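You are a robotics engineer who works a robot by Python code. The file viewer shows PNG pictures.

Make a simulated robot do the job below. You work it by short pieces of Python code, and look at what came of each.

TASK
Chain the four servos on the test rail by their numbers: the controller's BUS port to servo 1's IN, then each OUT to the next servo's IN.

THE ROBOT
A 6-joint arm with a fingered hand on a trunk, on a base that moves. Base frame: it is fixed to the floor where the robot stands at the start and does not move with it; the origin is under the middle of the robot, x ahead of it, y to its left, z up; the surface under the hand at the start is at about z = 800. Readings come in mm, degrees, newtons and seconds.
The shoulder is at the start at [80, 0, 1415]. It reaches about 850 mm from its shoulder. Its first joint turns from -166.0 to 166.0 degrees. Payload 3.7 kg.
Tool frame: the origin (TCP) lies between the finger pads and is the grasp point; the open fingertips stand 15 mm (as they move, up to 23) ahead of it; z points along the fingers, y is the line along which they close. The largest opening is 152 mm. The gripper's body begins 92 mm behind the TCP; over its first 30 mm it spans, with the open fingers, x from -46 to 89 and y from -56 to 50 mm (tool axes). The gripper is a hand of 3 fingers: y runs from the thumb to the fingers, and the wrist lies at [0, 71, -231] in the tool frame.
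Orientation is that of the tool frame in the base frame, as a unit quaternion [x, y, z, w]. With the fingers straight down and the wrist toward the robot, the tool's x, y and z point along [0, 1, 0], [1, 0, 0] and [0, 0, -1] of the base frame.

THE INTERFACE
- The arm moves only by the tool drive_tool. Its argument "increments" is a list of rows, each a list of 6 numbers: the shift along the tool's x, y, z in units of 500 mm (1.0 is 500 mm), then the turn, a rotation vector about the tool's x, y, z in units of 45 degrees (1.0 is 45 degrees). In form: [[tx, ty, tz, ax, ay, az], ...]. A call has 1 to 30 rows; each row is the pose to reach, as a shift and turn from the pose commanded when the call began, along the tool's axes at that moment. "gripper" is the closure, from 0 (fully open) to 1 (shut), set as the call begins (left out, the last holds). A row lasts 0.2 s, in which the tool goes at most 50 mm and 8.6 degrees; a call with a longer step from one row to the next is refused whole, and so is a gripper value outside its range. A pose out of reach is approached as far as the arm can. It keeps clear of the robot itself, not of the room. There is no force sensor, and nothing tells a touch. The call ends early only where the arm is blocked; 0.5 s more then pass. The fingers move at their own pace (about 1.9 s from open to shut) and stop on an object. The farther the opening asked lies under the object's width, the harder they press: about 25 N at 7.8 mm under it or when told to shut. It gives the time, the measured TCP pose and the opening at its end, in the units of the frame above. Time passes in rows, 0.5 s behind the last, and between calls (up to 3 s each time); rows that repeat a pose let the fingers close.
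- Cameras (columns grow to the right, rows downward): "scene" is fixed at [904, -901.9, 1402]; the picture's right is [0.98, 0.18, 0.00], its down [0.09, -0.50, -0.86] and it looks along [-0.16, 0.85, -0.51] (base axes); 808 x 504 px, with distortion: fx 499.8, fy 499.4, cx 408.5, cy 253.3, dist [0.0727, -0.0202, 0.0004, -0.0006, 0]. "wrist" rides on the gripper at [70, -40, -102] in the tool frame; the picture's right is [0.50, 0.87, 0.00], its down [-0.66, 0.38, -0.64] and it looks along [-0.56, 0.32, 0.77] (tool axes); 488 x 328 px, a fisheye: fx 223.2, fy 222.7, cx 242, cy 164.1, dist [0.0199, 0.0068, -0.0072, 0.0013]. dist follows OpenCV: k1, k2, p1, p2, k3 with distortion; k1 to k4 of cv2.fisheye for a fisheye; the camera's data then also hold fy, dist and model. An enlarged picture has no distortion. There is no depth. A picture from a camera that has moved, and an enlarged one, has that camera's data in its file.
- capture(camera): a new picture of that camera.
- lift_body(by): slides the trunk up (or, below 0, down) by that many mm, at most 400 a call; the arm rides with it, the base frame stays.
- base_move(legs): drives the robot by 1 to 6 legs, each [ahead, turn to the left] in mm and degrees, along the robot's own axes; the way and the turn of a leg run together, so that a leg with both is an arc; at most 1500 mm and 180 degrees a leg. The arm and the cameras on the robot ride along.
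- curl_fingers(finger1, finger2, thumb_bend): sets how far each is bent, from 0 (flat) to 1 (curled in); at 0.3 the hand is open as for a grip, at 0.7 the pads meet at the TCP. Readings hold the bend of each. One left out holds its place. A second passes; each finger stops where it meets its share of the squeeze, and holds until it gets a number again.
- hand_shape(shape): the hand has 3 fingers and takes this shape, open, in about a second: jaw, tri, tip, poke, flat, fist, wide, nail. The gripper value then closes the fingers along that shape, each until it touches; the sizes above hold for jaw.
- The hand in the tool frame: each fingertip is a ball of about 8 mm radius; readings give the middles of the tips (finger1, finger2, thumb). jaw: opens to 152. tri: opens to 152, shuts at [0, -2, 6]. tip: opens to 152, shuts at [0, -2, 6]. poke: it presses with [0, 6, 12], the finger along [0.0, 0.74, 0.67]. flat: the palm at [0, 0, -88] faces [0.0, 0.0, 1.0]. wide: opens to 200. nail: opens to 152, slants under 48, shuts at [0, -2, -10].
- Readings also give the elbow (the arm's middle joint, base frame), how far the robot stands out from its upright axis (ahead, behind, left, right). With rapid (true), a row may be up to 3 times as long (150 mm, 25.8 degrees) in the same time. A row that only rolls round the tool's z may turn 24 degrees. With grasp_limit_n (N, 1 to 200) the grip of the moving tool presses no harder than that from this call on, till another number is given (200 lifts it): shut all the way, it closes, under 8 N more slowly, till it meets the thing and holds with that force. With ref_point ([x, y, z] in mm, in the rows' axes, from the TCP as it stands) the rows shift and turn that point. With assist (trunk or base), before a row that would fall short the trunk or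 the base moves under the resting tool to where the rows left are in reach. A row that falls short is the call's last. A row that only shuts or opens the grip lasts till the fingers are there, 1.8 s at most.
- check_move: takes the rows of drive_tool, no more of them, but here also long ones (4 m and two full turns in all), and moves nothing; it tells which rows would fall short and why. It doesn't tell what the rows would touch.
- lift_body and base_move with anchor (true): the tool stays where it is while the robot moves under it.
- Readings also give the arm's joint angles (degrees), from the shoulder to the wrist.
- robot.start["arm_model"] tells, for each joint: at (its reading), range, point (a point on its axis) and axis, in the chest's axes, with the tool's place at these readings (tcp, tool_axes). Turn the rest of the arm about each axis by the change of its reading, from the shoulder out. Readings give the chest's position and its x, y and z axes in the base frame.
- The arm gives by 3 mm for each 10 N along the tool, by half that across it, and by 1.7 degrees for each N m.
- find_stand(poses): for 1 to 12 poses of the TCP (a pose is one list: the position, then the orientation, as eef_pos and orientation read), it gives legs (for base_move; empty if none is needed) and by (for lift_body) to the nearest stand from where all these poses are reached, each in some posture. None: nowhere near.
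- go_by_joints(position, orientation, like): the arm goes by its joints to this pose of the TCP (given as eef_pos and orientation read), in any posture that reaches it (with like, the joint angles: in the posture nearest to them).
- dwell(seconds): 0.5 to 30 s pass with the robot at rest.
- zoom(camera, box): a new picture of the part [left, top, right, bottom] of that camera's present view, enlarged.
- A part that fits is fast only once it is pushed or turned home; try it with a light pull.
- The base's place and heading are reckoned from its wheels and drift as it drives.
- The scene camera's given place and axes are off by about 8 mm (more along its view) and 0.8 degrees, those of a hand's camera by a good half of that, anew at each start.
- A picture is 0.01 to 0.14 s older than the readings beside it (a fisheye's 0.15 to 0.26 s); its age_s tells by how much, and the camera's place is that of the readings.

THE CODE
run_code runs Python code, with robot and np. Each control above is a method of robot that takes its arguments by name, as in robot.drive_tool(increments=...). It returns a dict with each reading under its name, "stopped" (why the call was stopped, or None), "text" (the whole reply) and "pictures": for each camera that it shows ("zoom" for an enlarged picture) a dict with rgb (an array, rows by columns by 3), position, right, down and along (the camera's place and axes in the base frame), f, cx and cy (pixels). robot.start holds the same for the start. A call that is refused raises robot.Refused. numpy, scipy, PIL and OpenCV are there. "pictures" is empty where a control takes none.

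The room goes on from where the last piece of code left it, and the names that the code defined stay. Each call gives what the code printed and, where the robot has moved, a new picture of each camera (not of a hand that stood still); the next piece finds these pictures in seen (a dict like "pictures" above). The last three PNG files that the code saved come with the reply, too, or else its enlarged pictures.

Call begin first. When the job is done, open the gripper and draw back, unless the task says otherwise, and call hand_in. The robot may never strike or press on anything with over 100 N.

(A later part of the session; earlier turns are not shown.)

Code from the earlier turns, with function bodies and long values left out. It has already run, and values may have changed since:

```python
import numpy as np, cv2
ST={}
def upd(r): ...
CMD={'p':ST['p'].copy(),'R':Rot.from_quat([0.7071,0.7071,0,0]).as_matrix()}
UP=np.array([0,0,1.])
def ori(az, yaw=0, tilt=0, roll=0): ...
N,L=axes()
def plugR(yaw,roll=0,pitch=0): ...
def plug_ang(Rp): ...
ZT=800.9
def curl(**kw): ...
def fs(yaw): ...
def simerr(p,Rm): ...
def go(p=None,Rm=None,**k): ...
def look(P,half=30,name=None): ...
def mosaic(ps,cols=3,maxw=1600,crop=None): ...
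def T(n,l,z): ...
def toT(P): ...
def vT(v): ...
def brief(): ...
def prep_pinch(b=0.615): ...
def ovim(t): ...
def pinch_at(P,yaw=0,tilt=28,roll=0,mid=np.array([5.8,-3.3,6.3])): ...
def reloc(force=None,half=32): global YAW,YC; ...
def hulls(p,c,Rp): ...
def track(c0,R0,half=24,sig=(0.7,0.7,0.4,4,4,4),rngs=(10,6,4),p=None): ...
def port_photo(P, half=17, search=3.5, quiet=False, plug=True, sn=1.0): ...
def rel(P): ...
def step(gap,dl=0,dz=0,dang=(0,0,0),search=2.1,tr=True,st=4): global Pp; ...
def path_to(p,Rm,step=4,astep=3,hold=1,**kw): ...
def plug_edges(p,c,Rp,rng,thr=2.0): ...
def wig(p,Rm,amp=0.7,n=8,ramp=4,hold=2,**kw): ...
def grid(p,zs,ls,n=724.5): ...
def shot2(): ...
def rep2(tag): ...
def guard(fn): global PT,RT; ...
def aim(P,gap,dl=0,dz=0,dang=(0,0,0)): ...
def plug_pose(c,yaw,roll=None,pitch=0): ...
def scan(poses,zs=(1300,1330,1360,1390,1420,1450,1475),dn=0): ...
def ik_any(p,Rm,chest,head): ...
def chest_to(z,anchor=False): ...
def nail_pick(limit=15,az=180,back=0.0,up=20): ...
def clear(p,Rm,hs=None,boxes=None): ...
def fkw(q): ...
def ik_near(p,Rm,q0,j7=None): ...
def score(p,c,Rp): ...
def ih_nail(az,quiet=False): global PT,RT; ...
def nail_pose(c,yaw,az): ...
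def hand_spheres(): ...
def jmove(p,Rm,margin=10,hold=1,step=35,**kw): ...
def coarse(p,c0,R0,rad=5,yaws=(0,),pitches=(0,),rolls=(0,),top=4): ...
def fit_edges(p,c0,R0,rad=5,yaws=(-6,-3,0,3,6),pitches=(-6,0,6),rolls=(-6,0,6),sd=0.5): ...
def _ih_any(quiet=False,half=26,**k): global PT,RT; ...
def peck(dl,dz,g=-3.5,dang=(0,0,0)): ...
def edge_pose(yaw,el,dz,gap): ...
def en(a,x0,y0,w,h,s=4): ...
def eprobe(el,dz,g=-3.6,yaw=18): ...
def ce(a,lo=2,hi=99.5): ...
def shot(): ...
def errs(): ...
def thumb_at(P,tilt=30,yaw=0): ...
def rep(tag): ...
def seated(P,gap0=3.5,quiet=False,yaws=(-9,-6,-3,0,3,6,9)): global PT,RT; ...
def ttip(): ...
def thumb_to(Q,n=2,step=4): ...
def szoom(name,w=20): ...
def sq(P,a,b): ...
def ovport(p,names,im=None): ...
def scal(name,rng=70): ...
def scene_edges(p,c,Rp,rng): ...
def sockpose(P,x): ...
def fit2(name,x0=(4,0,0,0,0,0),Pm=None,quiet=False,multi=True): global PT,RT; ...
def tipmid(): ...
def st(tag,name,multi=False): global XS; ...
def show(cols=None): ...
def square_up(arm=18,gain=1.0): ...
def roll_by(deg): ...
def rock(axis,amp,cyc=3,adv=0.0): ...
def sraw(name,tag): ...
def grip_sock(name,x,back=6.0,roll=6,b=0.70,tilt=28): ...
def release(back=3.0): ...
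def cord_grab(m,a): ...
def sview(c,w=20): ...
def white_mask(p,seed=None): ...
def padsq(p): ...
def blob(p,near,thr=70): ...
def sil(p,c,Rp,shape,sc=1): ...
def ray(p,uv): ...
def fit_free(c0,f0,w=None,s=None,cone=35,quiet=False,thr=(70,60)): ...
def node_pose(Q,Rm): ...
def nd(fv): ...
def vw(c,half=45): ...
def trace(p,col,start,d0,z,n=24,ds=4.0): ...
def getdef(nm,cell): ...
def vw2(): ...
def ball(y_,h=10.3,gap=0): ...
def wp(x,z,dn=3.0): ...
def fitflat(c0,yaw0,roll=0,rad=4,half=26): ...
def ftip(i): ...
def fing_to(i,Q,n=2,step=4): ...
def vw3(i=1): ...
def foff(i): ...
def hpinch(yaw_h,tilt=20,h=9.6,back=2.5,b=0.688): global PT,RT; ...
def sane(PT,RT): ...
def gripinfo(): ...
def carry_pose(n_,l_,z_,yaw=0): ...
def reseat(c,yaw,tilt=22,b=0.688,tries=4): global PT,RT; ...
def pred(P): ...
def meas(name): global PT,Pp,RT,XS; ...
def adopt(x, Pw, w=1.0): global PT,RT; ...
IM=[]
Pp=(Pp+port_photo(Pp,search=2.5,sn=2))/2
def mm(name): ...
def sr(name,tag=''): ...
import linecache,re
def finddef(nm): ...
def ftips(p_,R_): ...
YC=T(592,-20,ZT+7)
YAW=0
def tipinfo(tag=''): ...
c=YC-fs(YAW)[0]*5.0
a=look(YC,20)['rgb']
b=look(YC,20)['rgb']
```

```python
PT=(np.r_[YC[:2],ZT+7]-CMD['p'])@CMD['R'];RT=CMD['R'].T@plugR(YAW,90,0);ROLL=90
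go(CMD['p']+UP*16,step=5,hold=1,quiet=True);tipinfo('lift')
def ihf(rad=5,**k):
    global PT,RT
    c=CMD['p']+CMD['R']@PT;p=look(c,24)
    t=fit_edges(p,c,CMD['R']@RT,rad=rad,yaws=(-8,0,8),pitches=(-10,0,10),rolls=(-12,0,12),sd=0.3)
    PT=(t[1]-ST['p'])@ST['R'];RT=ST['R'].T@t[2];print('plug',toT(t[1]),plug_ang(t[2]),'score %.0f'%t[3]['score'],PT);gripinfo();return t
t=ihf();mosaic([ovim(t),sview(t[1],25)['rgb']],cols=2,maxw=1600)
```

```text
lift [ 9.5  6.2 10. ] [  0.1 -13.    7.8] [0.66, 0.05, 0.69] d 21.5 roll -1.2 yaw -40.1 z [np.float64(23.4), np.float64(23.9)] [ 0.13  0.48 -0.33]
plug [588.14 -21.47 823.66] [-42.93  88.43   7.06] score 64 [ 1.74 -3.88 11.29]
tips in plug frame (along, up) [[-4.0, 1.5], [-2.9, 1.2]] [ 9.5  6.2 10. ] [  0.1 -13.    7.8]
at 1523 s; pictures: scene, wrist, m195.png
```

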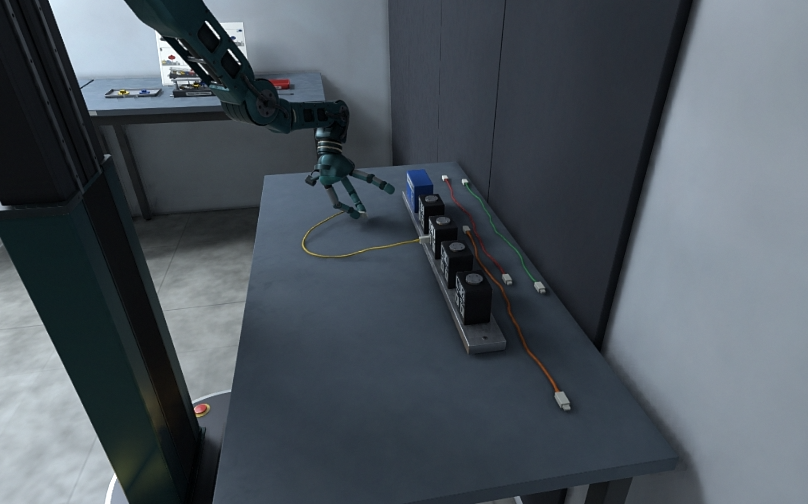

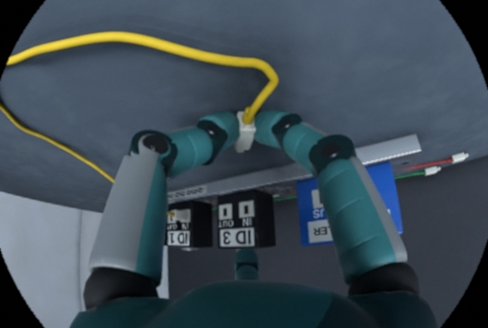

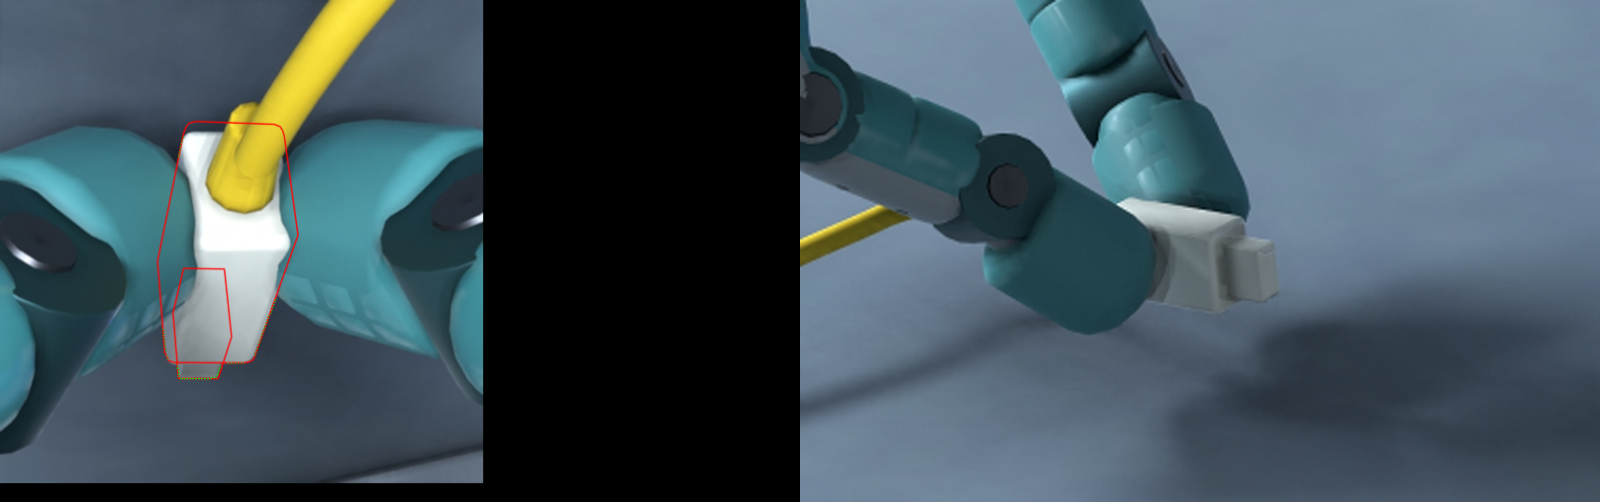

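```python
c=CMD['p']+CMD['R']@PT
P,Rm=plug_pose(T(600,-15,ZT+24),0,90);print(simerr(P,Rm),plug_ang(Rm@ori(150,0,0).T@plugR(0,0)))
go(P,Rm,step=10,astep=4,hold=1,quiet=True);tipinfo('turned')
t=ihf();mosaic([ovim(t),sview(t[1],25)['rgb']],cols=2,maxw=1600)
print(scan([aim(Pp,60),aim(Pp,15),aim(Pp,-9)],[1380,1395,1410,1428]))
```

```text
(5.522341880147524e-12, array([ -43.6 ,   15.99,    0.  ,   72.18,  -25.16, -103.55,  -20.59])) [ 6.92  4.96 23.98]
turned [10.6  5.6 10.4] [  0.1 -13.    7.8] [0.66, 0.05, 0.69] d 21.5 roll -1.8 yaw 5.5 z [np.float64(24.4), np.float64(25.1)] [ 1.91 -0.16 -0.18]
plug [600.27 -15.23 824.85] [-1.55 87.99 -2.83] score 61 [ 3.13 -4.4  10.53]
tips in plug frame (along, up) [[-3.6, 0.7], [-1.0, 0.7]] [10.6  5.6 10.4] [  0.1 -13.    7.8]
1380 [(81, -109, -29), (70, -103, -31), (63, -100, -31)]
1395 [(78, -106, -28), (67, -100, -29), (59, -97, -29)]
1410 [(74, -103, -26), (63, -97, -27), (55, -93, -27)]
1428 [(70, -99, -24), (57, -93, -25), (49, -89, -25)]
None
at 1526 s; pictures: scene, wrist, m196.png
```

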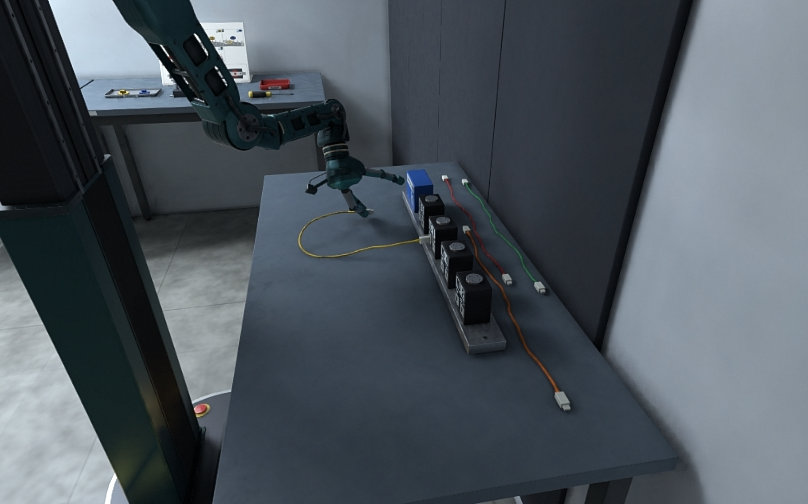

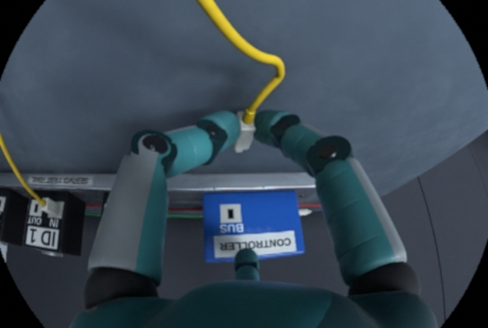

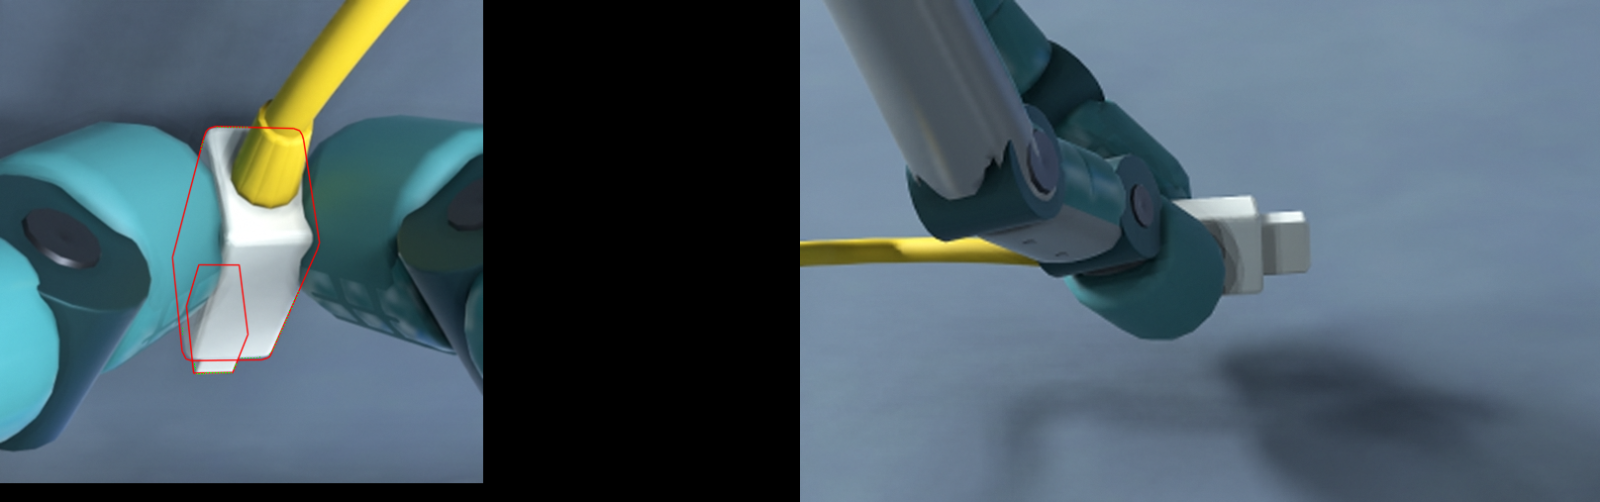

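```python
go(*aim(Pp,105,dz=8),step=10,quiet=True);print(ftips(*aim(Pp,8)))
go(*aim(Pp,30,dz=3),step=15,quiet=True)
go(*aim(Pp,6),step=5,hold=2,quiet=True);tipinfo()
x,Pw=meas('BUS');print(np.round(pred(Pp),1));sr('BUS');show()
```

```text
[array([694.32,   0.04, 846.8 ]), array([791.43,   0.2 , 918.61]), array([696.93, -21.32, 846.85])]
 [10.6  5.6 10.4] [  0.1 -13.    7.8] [0.66, 0.05, 0.69] d 21.5 roll -0.1 yaw 6.9 z [np.float64(45.6), np.float64(45.7)] [ 0.03 -0.05 -0.28]
BUS depth -3.3  l -0.1 z -0.4  yaw -0.4 pitch 2.6 roll -2.2 score 66 [79, 12] port [ 0.8 -0.8  0.8]
[-6. -0.  0.  0. -0.  0.]
     [ 0.03 -0.05 -0.28] [10.6, 5.6, 10.4] [0.1, -13.0, 7.8]
at 1530 s; pictures: scene, wrist, m197.png
```

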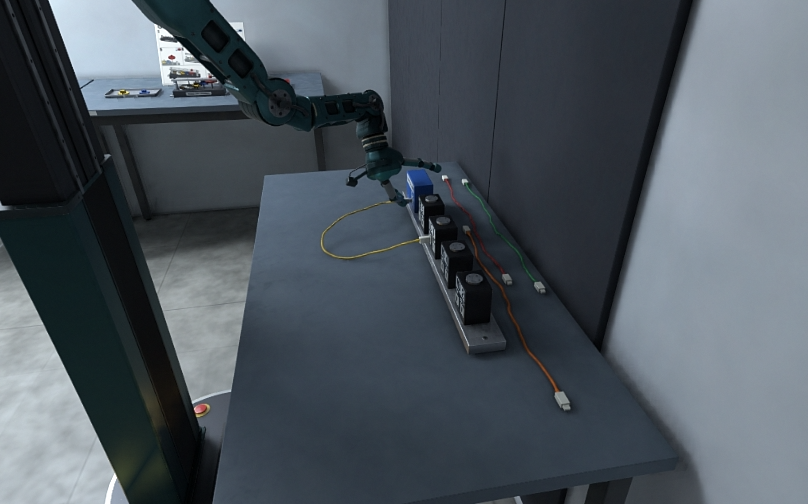

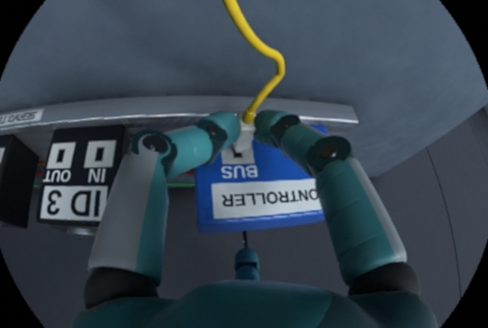

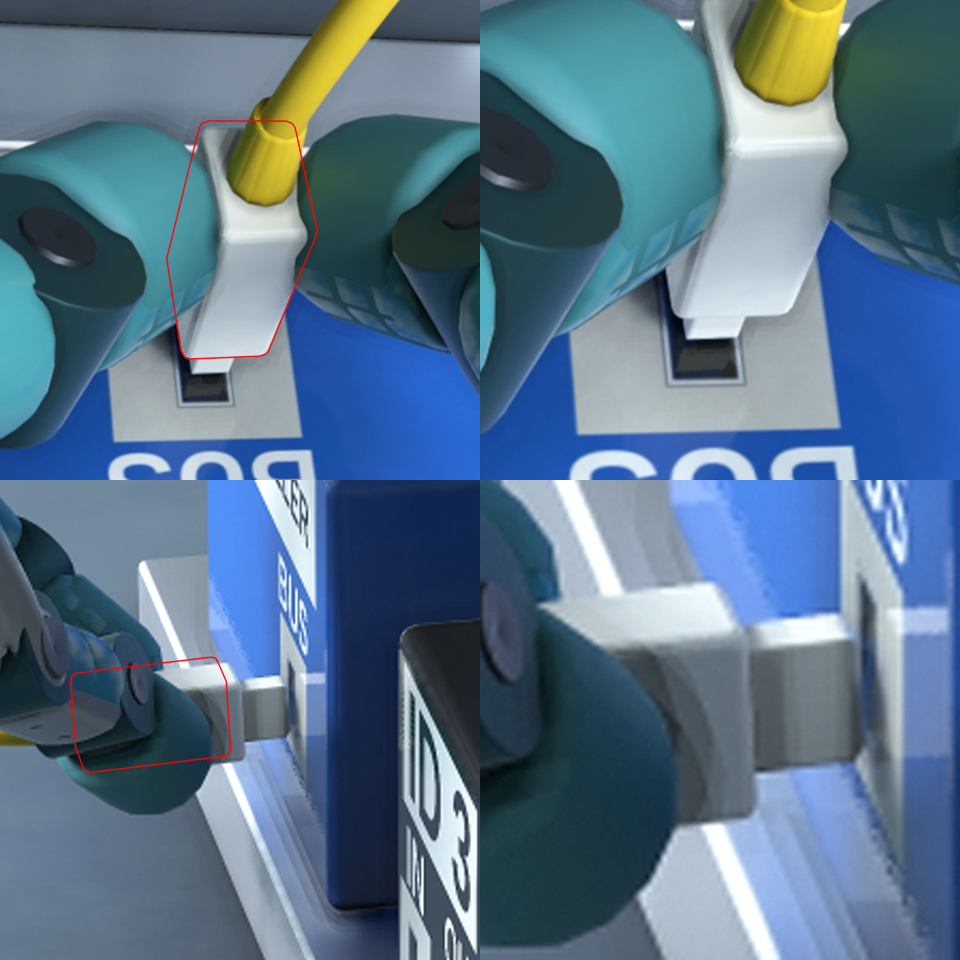

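```python
x,Pw,ims=fit3('BUS',np.array([-1.2,0,-1.5,0,2,-2]),Pm=Pp);IM.append(ims);show()
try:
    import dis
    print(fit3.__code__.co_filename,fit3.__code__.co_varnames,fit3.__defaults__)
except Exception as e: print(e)
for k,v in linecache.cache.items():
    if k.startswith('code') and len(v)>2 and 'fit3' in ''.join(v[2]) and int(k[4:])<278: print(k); 
```

```text
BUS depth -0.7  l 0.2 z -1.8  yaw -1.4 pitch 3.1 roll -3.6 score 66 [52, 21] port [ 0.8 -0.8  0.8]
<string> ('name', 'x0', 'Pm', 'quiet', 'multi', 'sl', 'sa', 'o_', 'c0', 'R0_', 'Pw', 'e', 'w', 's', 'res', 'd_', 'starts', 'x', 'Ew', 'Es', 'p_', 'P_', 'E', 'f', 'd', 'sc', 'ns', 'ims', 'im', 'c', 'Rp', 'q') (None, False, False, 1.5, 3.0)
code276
at 1530 s; pictures: m198.png
```

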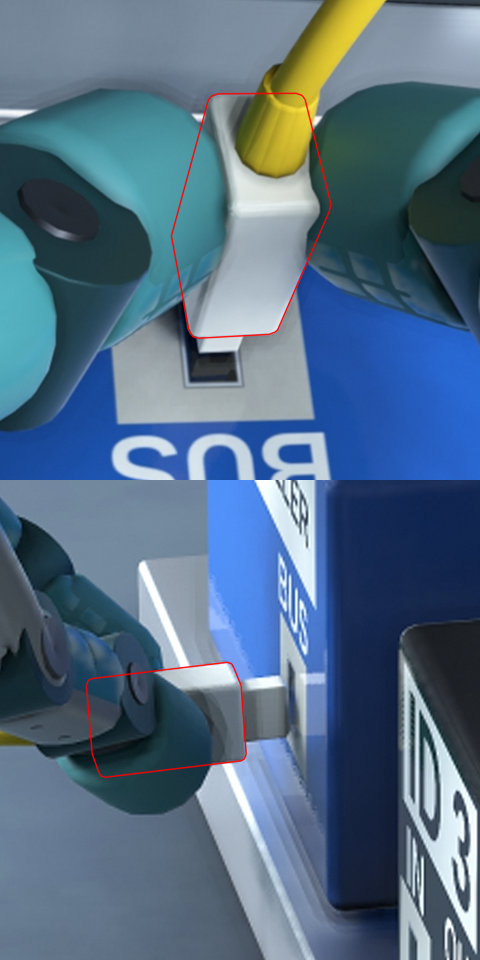

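```python
adopt(np.array([-1.0,0.2,-2.2,-1.2,2.5,-3]),Pw,1.0)
go(*aim(Pp,1.5),step=1.0,astep=1.5,hold=2,quiet=True);tipinfo()
x,Pw=meas('BUS');print(np.round(pred(Pp),1));sr('BUS');show()
```

```text
[10.6  5.6 10.4] [  0.1 -13.    7.8] [0.66, 0.05, 0.69] d 21.5 roll 3.3 yaw 8.2 z [np.float64(50.0), np.float64(48.7)] [-1.57 -0.08 -0.01]
BUS depth -1.2  l -0.1 z 1.1  yaw -0.6 pitch 1.0 roll -0.6 score 61 [50, 30] port [ 1.2 -0.7  0. ]
[-1.5 -0.   0.   0.  -0.   0. ]
     [-1.57 -0.08 -0.01] [10.6, 5.6, 10.4] [0.1, -13.0, 7.8]
at 1531 s; pictures: scene, wrist, m199.png
```

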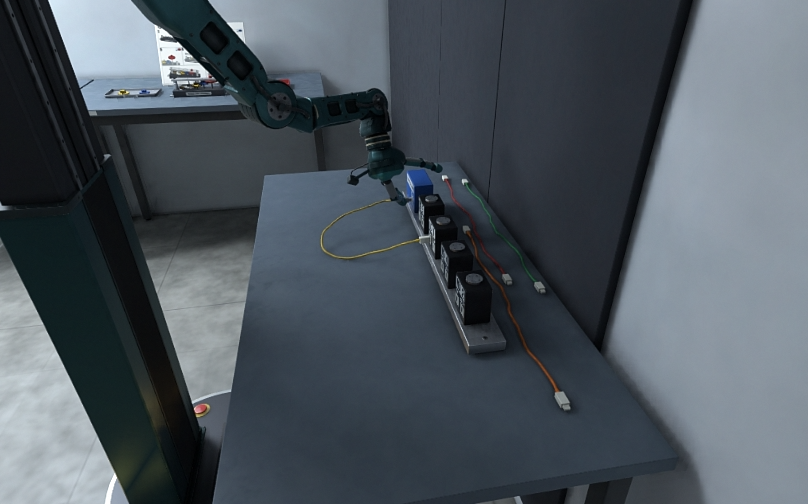

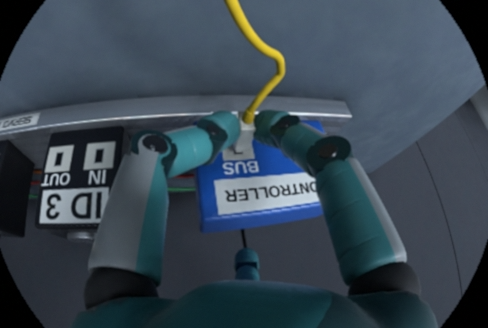

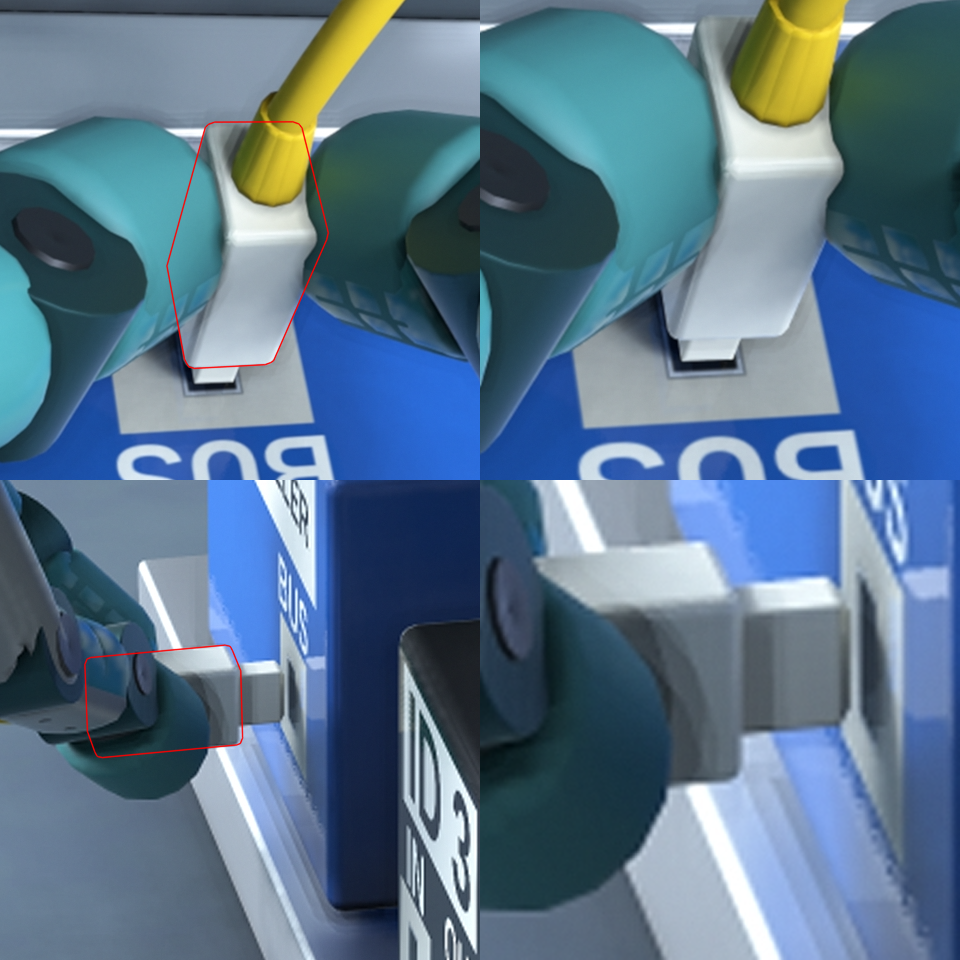

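```python
path_to(CMD['p']+N*1.5-UP*0.5,CMD['R'],step=0.6,hold=1);sr('BUS',0)
path_to(CMD['p']+N*2.5,CMD['R'],step=0.6,hold=1);sr('BUS',1);show()
```

```text
0 [-0.89 -0.28  0.19] [10.6, 5.6, 10.4] [0.1, -13.0, 7.8]
    1 [-0.33  0.14 -0.31] [10.6, 5.6, 10.4] [0.1, -13.0, 7.8]
at 1533 s; pictures: scene, wrist, m200.png
```

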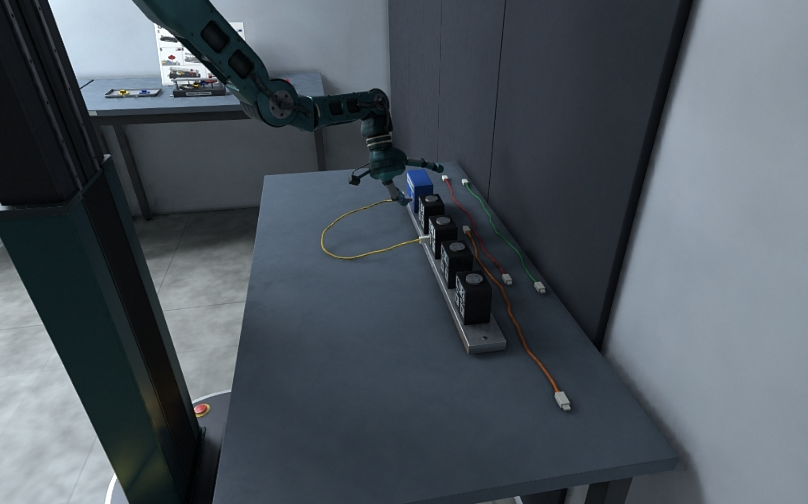

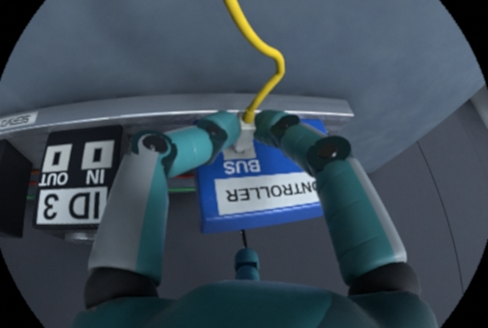

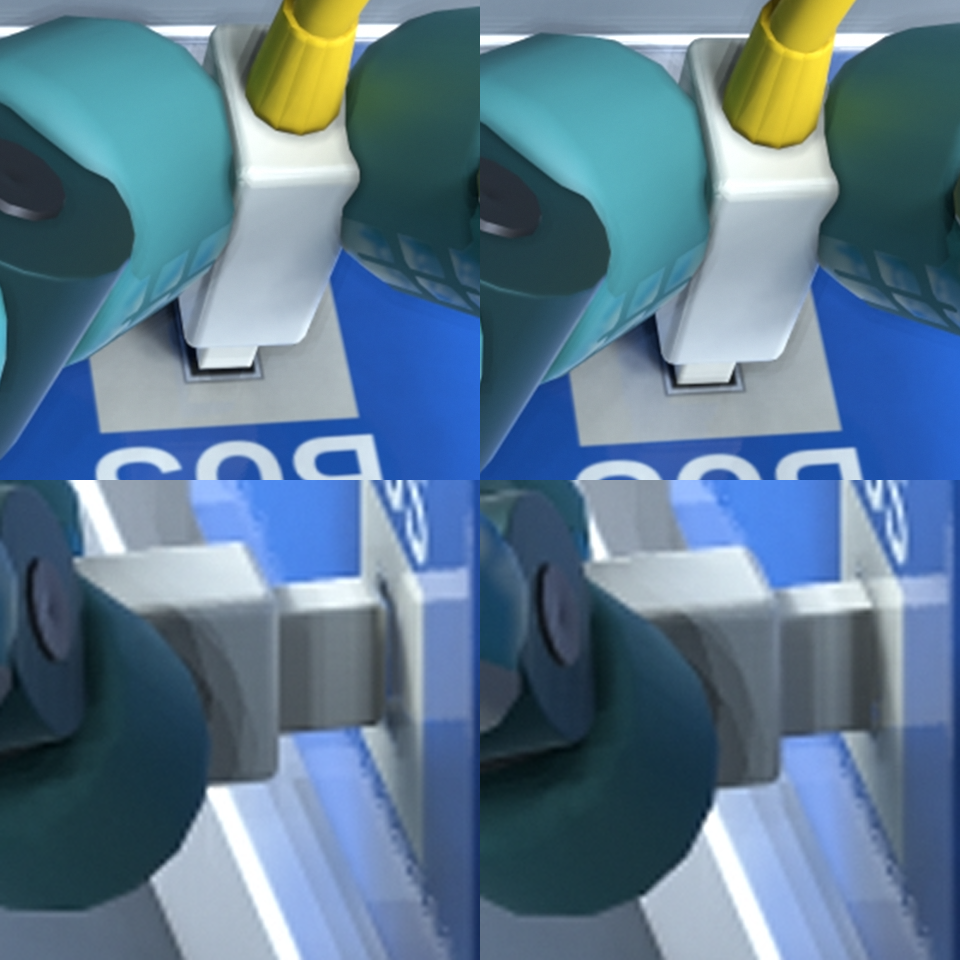

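```python
path_to(CMD['p']+N*2.5,CMD['R'],step=0.6,hold=1);sr('BUS',0)
rock(UP,1.2,3,adv=1.5);sr('BUS',1)
rock(UP,1.5,3,adv=1.2);sr('BUS',2);show()
```

```text
0 [-0.58  0.12 -0.11] [10.6, 5.6, 10.4] [0.1, -13.0, 7.8]
    1 [-1.44  0.41 -0.21] [10.6, 5.6, 10.4] [0.1, -13.0, 7.8]
    2 [-0.53 -1.91  0.19] [10.6, 5.6, 10.4] [0.1, -13.0, 7.8]
at 1544 s; pictures: scene, wrist, m201.png
```

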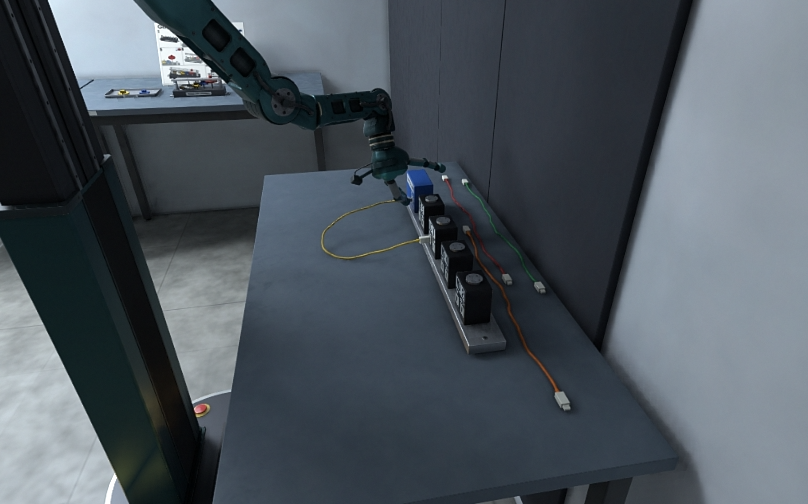

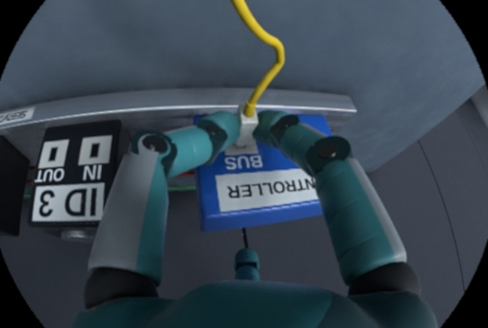

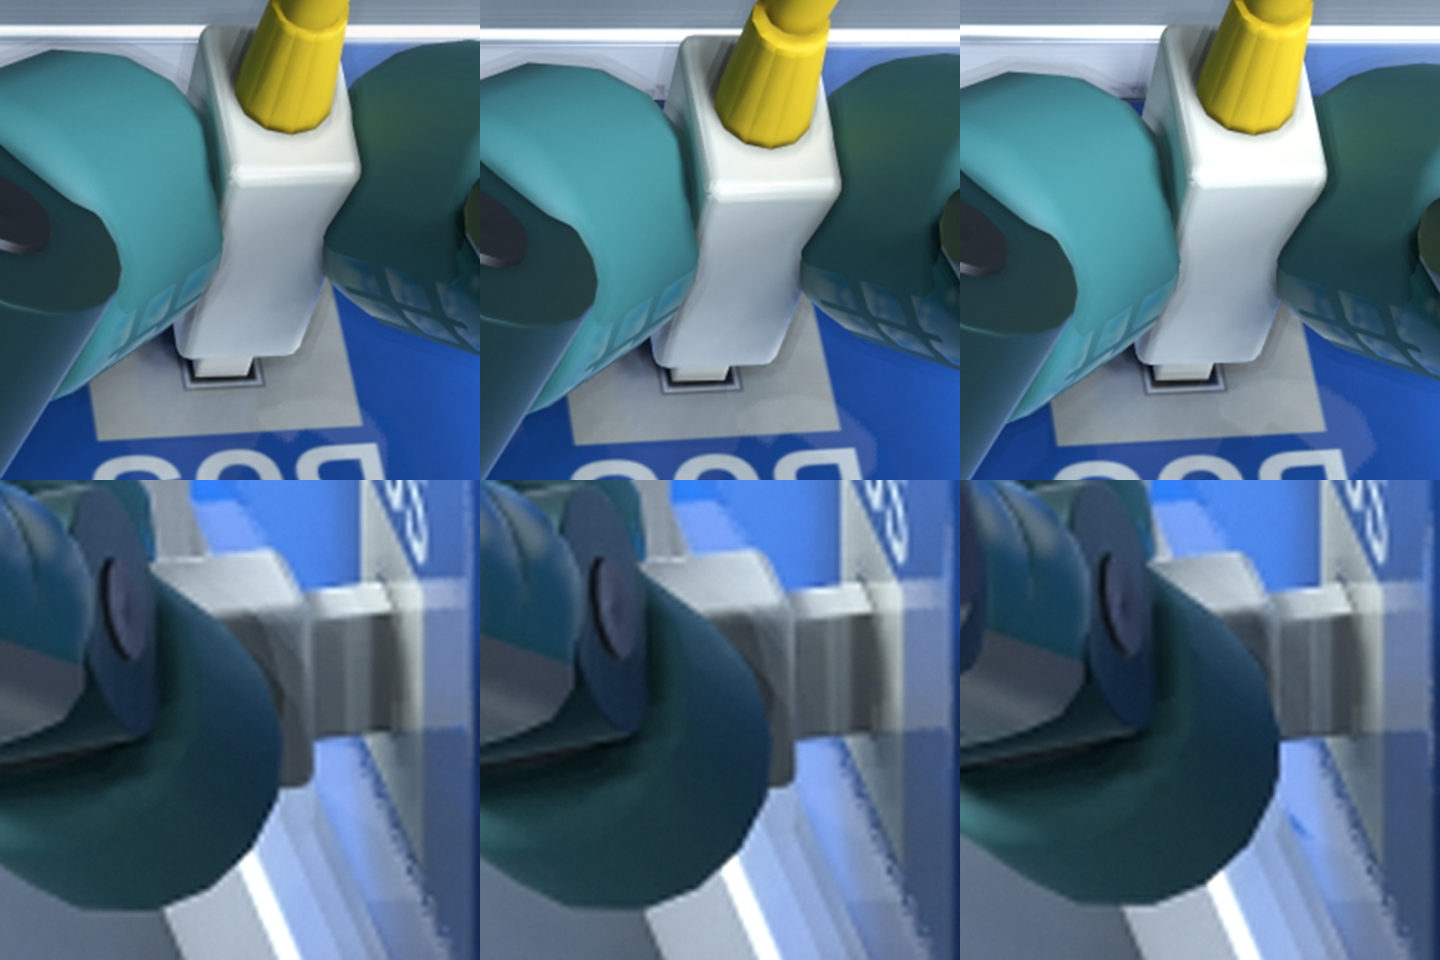

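```python
path_to(CMD['p']-N*6,CMD['R'],step=0.8,hold=1);sr('BUS','out')
go(CMD['p']-N*25,step=8,quiet=True)
PT=PT-RT[:,0]*4.5
t=ihf();IM.append([ovim(t)[:480,:480],sview(t[1],25)['rgb'][12:492,160:640]]);show()
P,Rm=plug_pose(T(595,-20,ZT+14),0,103);print(simerr(P,Rm),ftips(P,Rm))
```

```text
out [-0.03 -0.31 -0.61] [10.6, 5.6, 10.4] [0.1, -13.0, 7.8]
plug [678.31 -11.88 845.9 ] [ 1.22 92.03  3.07] score 75 [ 2.6  -4.48 13.22]
tips in plug frame (along, up) [[-4.9, 3.6], [-2.4, 3.0]] [10.6  5.6 10.4] [  0.1 -13.    7.8]
(3.9911086326746295e-13, array([-33.76,   8.26,   0.  ,  81.93, -12.67, -93.99, -29.31])) [array([590.12,  -9.42, 821.07]), array([693.61, -24.96, 881.36]), array([592.62, -30.1 , 815.65])]
at 1547 s; pictures: scene, wrist, m202.png
```

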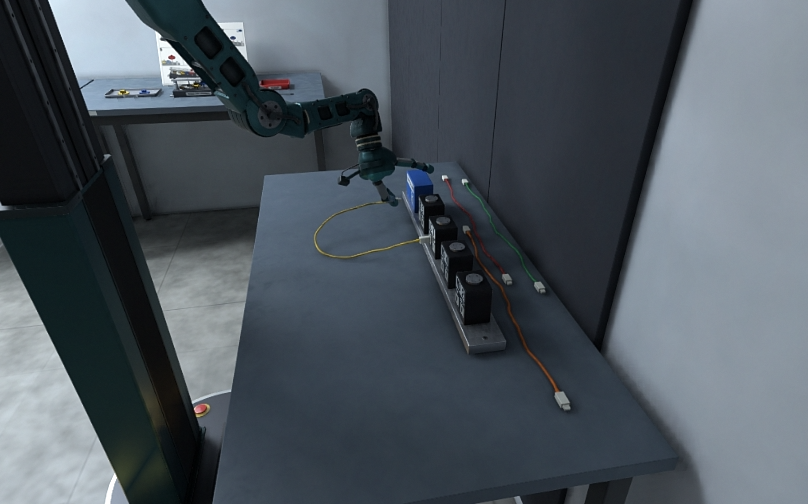

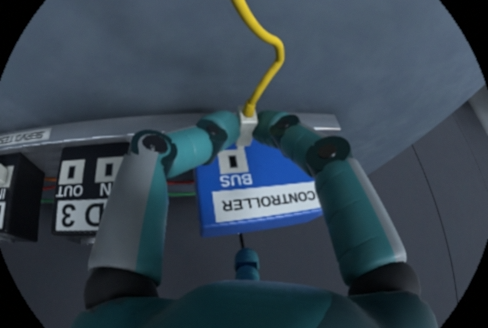

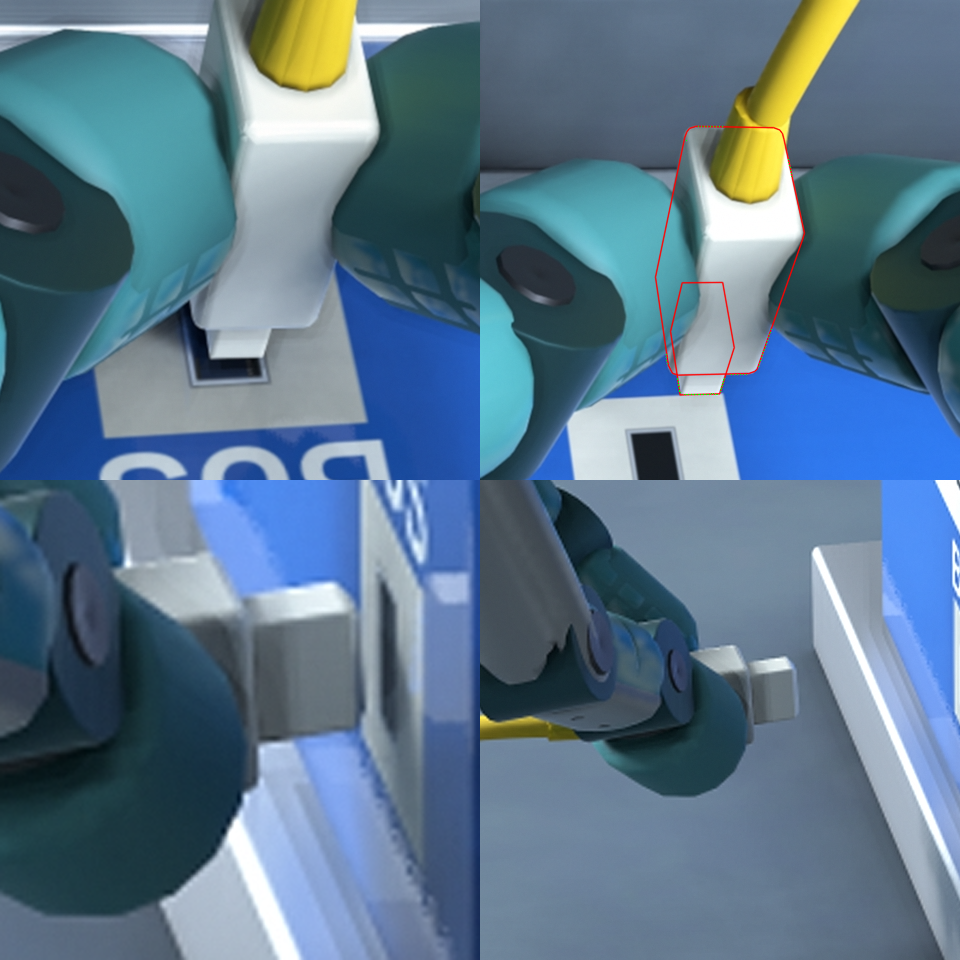

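```python
PT=PT+RT[:,0]*(-3.0)+RT[:,1]*2.5
go(*plug_pose(T(600,-18,ZT+45),0,95),step=20,quiet=True)
go(*plug_pose(T(595,-20,ZT+14),0,100),step=8,hold=1,quiet=True);tipinfo('before')
a=look(CMD['p']+CMD['R']@PT,24)['rgb']
curl(finger1=0.70,thumb_bend=0.70);tipinfo('tight')
b=look(CMD['p']+CMD['R']@PT,24)['rgb']
upd(robot.dwell(seconds=2));tipinfo('later')
c_=look(CMD['p']+CMD['R']@PT,24)['rgb'];mosaic([a,b,c_,sview(tipmid(),25)['rgb'][12:492,160:640]],cols=4,maxw=1600)
```

```text
before [10.6  5.6 10.4] [  0.1 -13.    7.8] [0.66, 0.05, 0.69] d 21.5 roll 11.6 yaw 7.0 z [np.float64(16.1), np.float64(11.8)] [-0.41  0.17 -1.07]
tips [[18.4, 9.7, 8.9], [-97.2, 55.8, -10.7], [0.1, -13.0, 7.8]] [0.62, 0.05, 0.69]
tight [18.4  9.7  8.9] [  0.1 -13.    7.8] [0.62, 0.05, 0.69] d 29.2 roll 12.0 yaw 17.8 z [np.float64(17.8), np.float64(11.8)] [-0.34  0.35 -1.07]
later [19.1 11.1  9.2] [-0.5 -7.7  6.7] [0.62, 0.05, 0.7] d 27.3 roll 6.0 yaw 23.0 z [np.float64(18.1), np.float64(15.2)] [-0.34  0.35 -1.07]
at 1553 s; pictures: scene, wrist, m203.png
```

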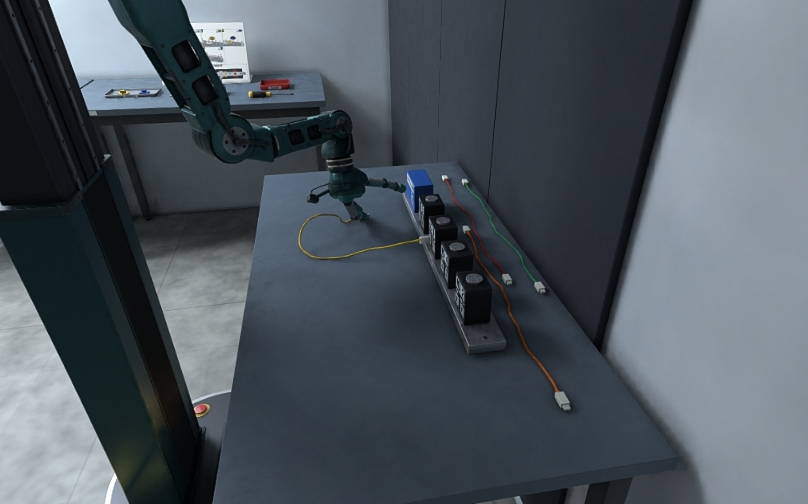

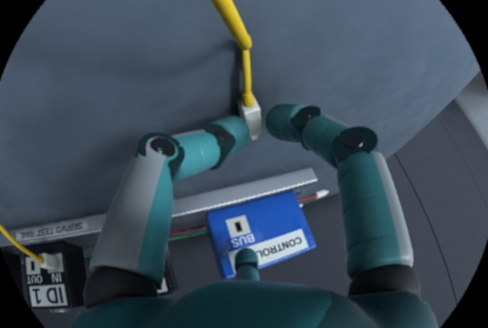

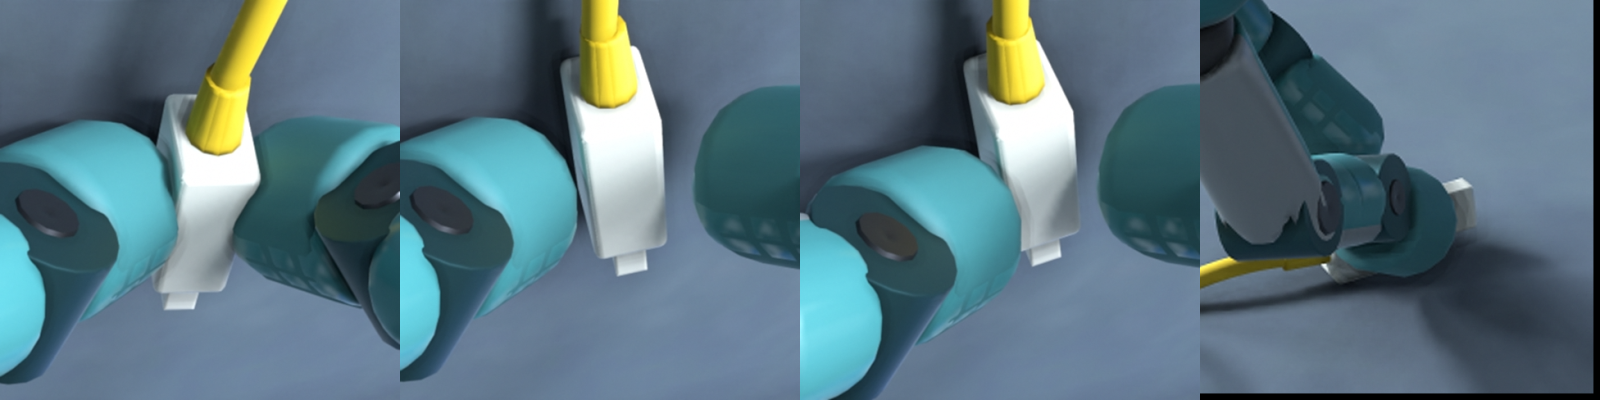

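```python
upd(robot.drive_tool(increments=[[0]*6],grasp_limit_n=25))
curl(finger1=0.58)
path_to(CMD['p']-L*4+UP*2,CMD['R'],step=1.5)
path_to(CMD['p']-L*2+UP*20,CMD['R'],step=5)
prep_pinch(0.6)
YC=T(594,-18,ZT+8);YAW=10
t=reloc();mosaic([ovim(t),sview(YC,25)['rgb']],cols=2,maxw=1600)
```

```text
tips [[28.2, 15.8, 5.5], [-97.2, 55.8, -10.7], [-0.5, -7.7, 6.7]] [0.57, 0.05, 0.7]
tips [[23.9, 14.2, 6.3], [-97.7, 55.8, -9.9], [-0.3, -28.5, 6.2]] [0.6, 0.05, 0.6]
plug [580.25 -36.63 810.34] [-25.78  40.7  -25.77] 0.241 0.54
at 1559 s; pictures: scene, wrist, m204.png
```

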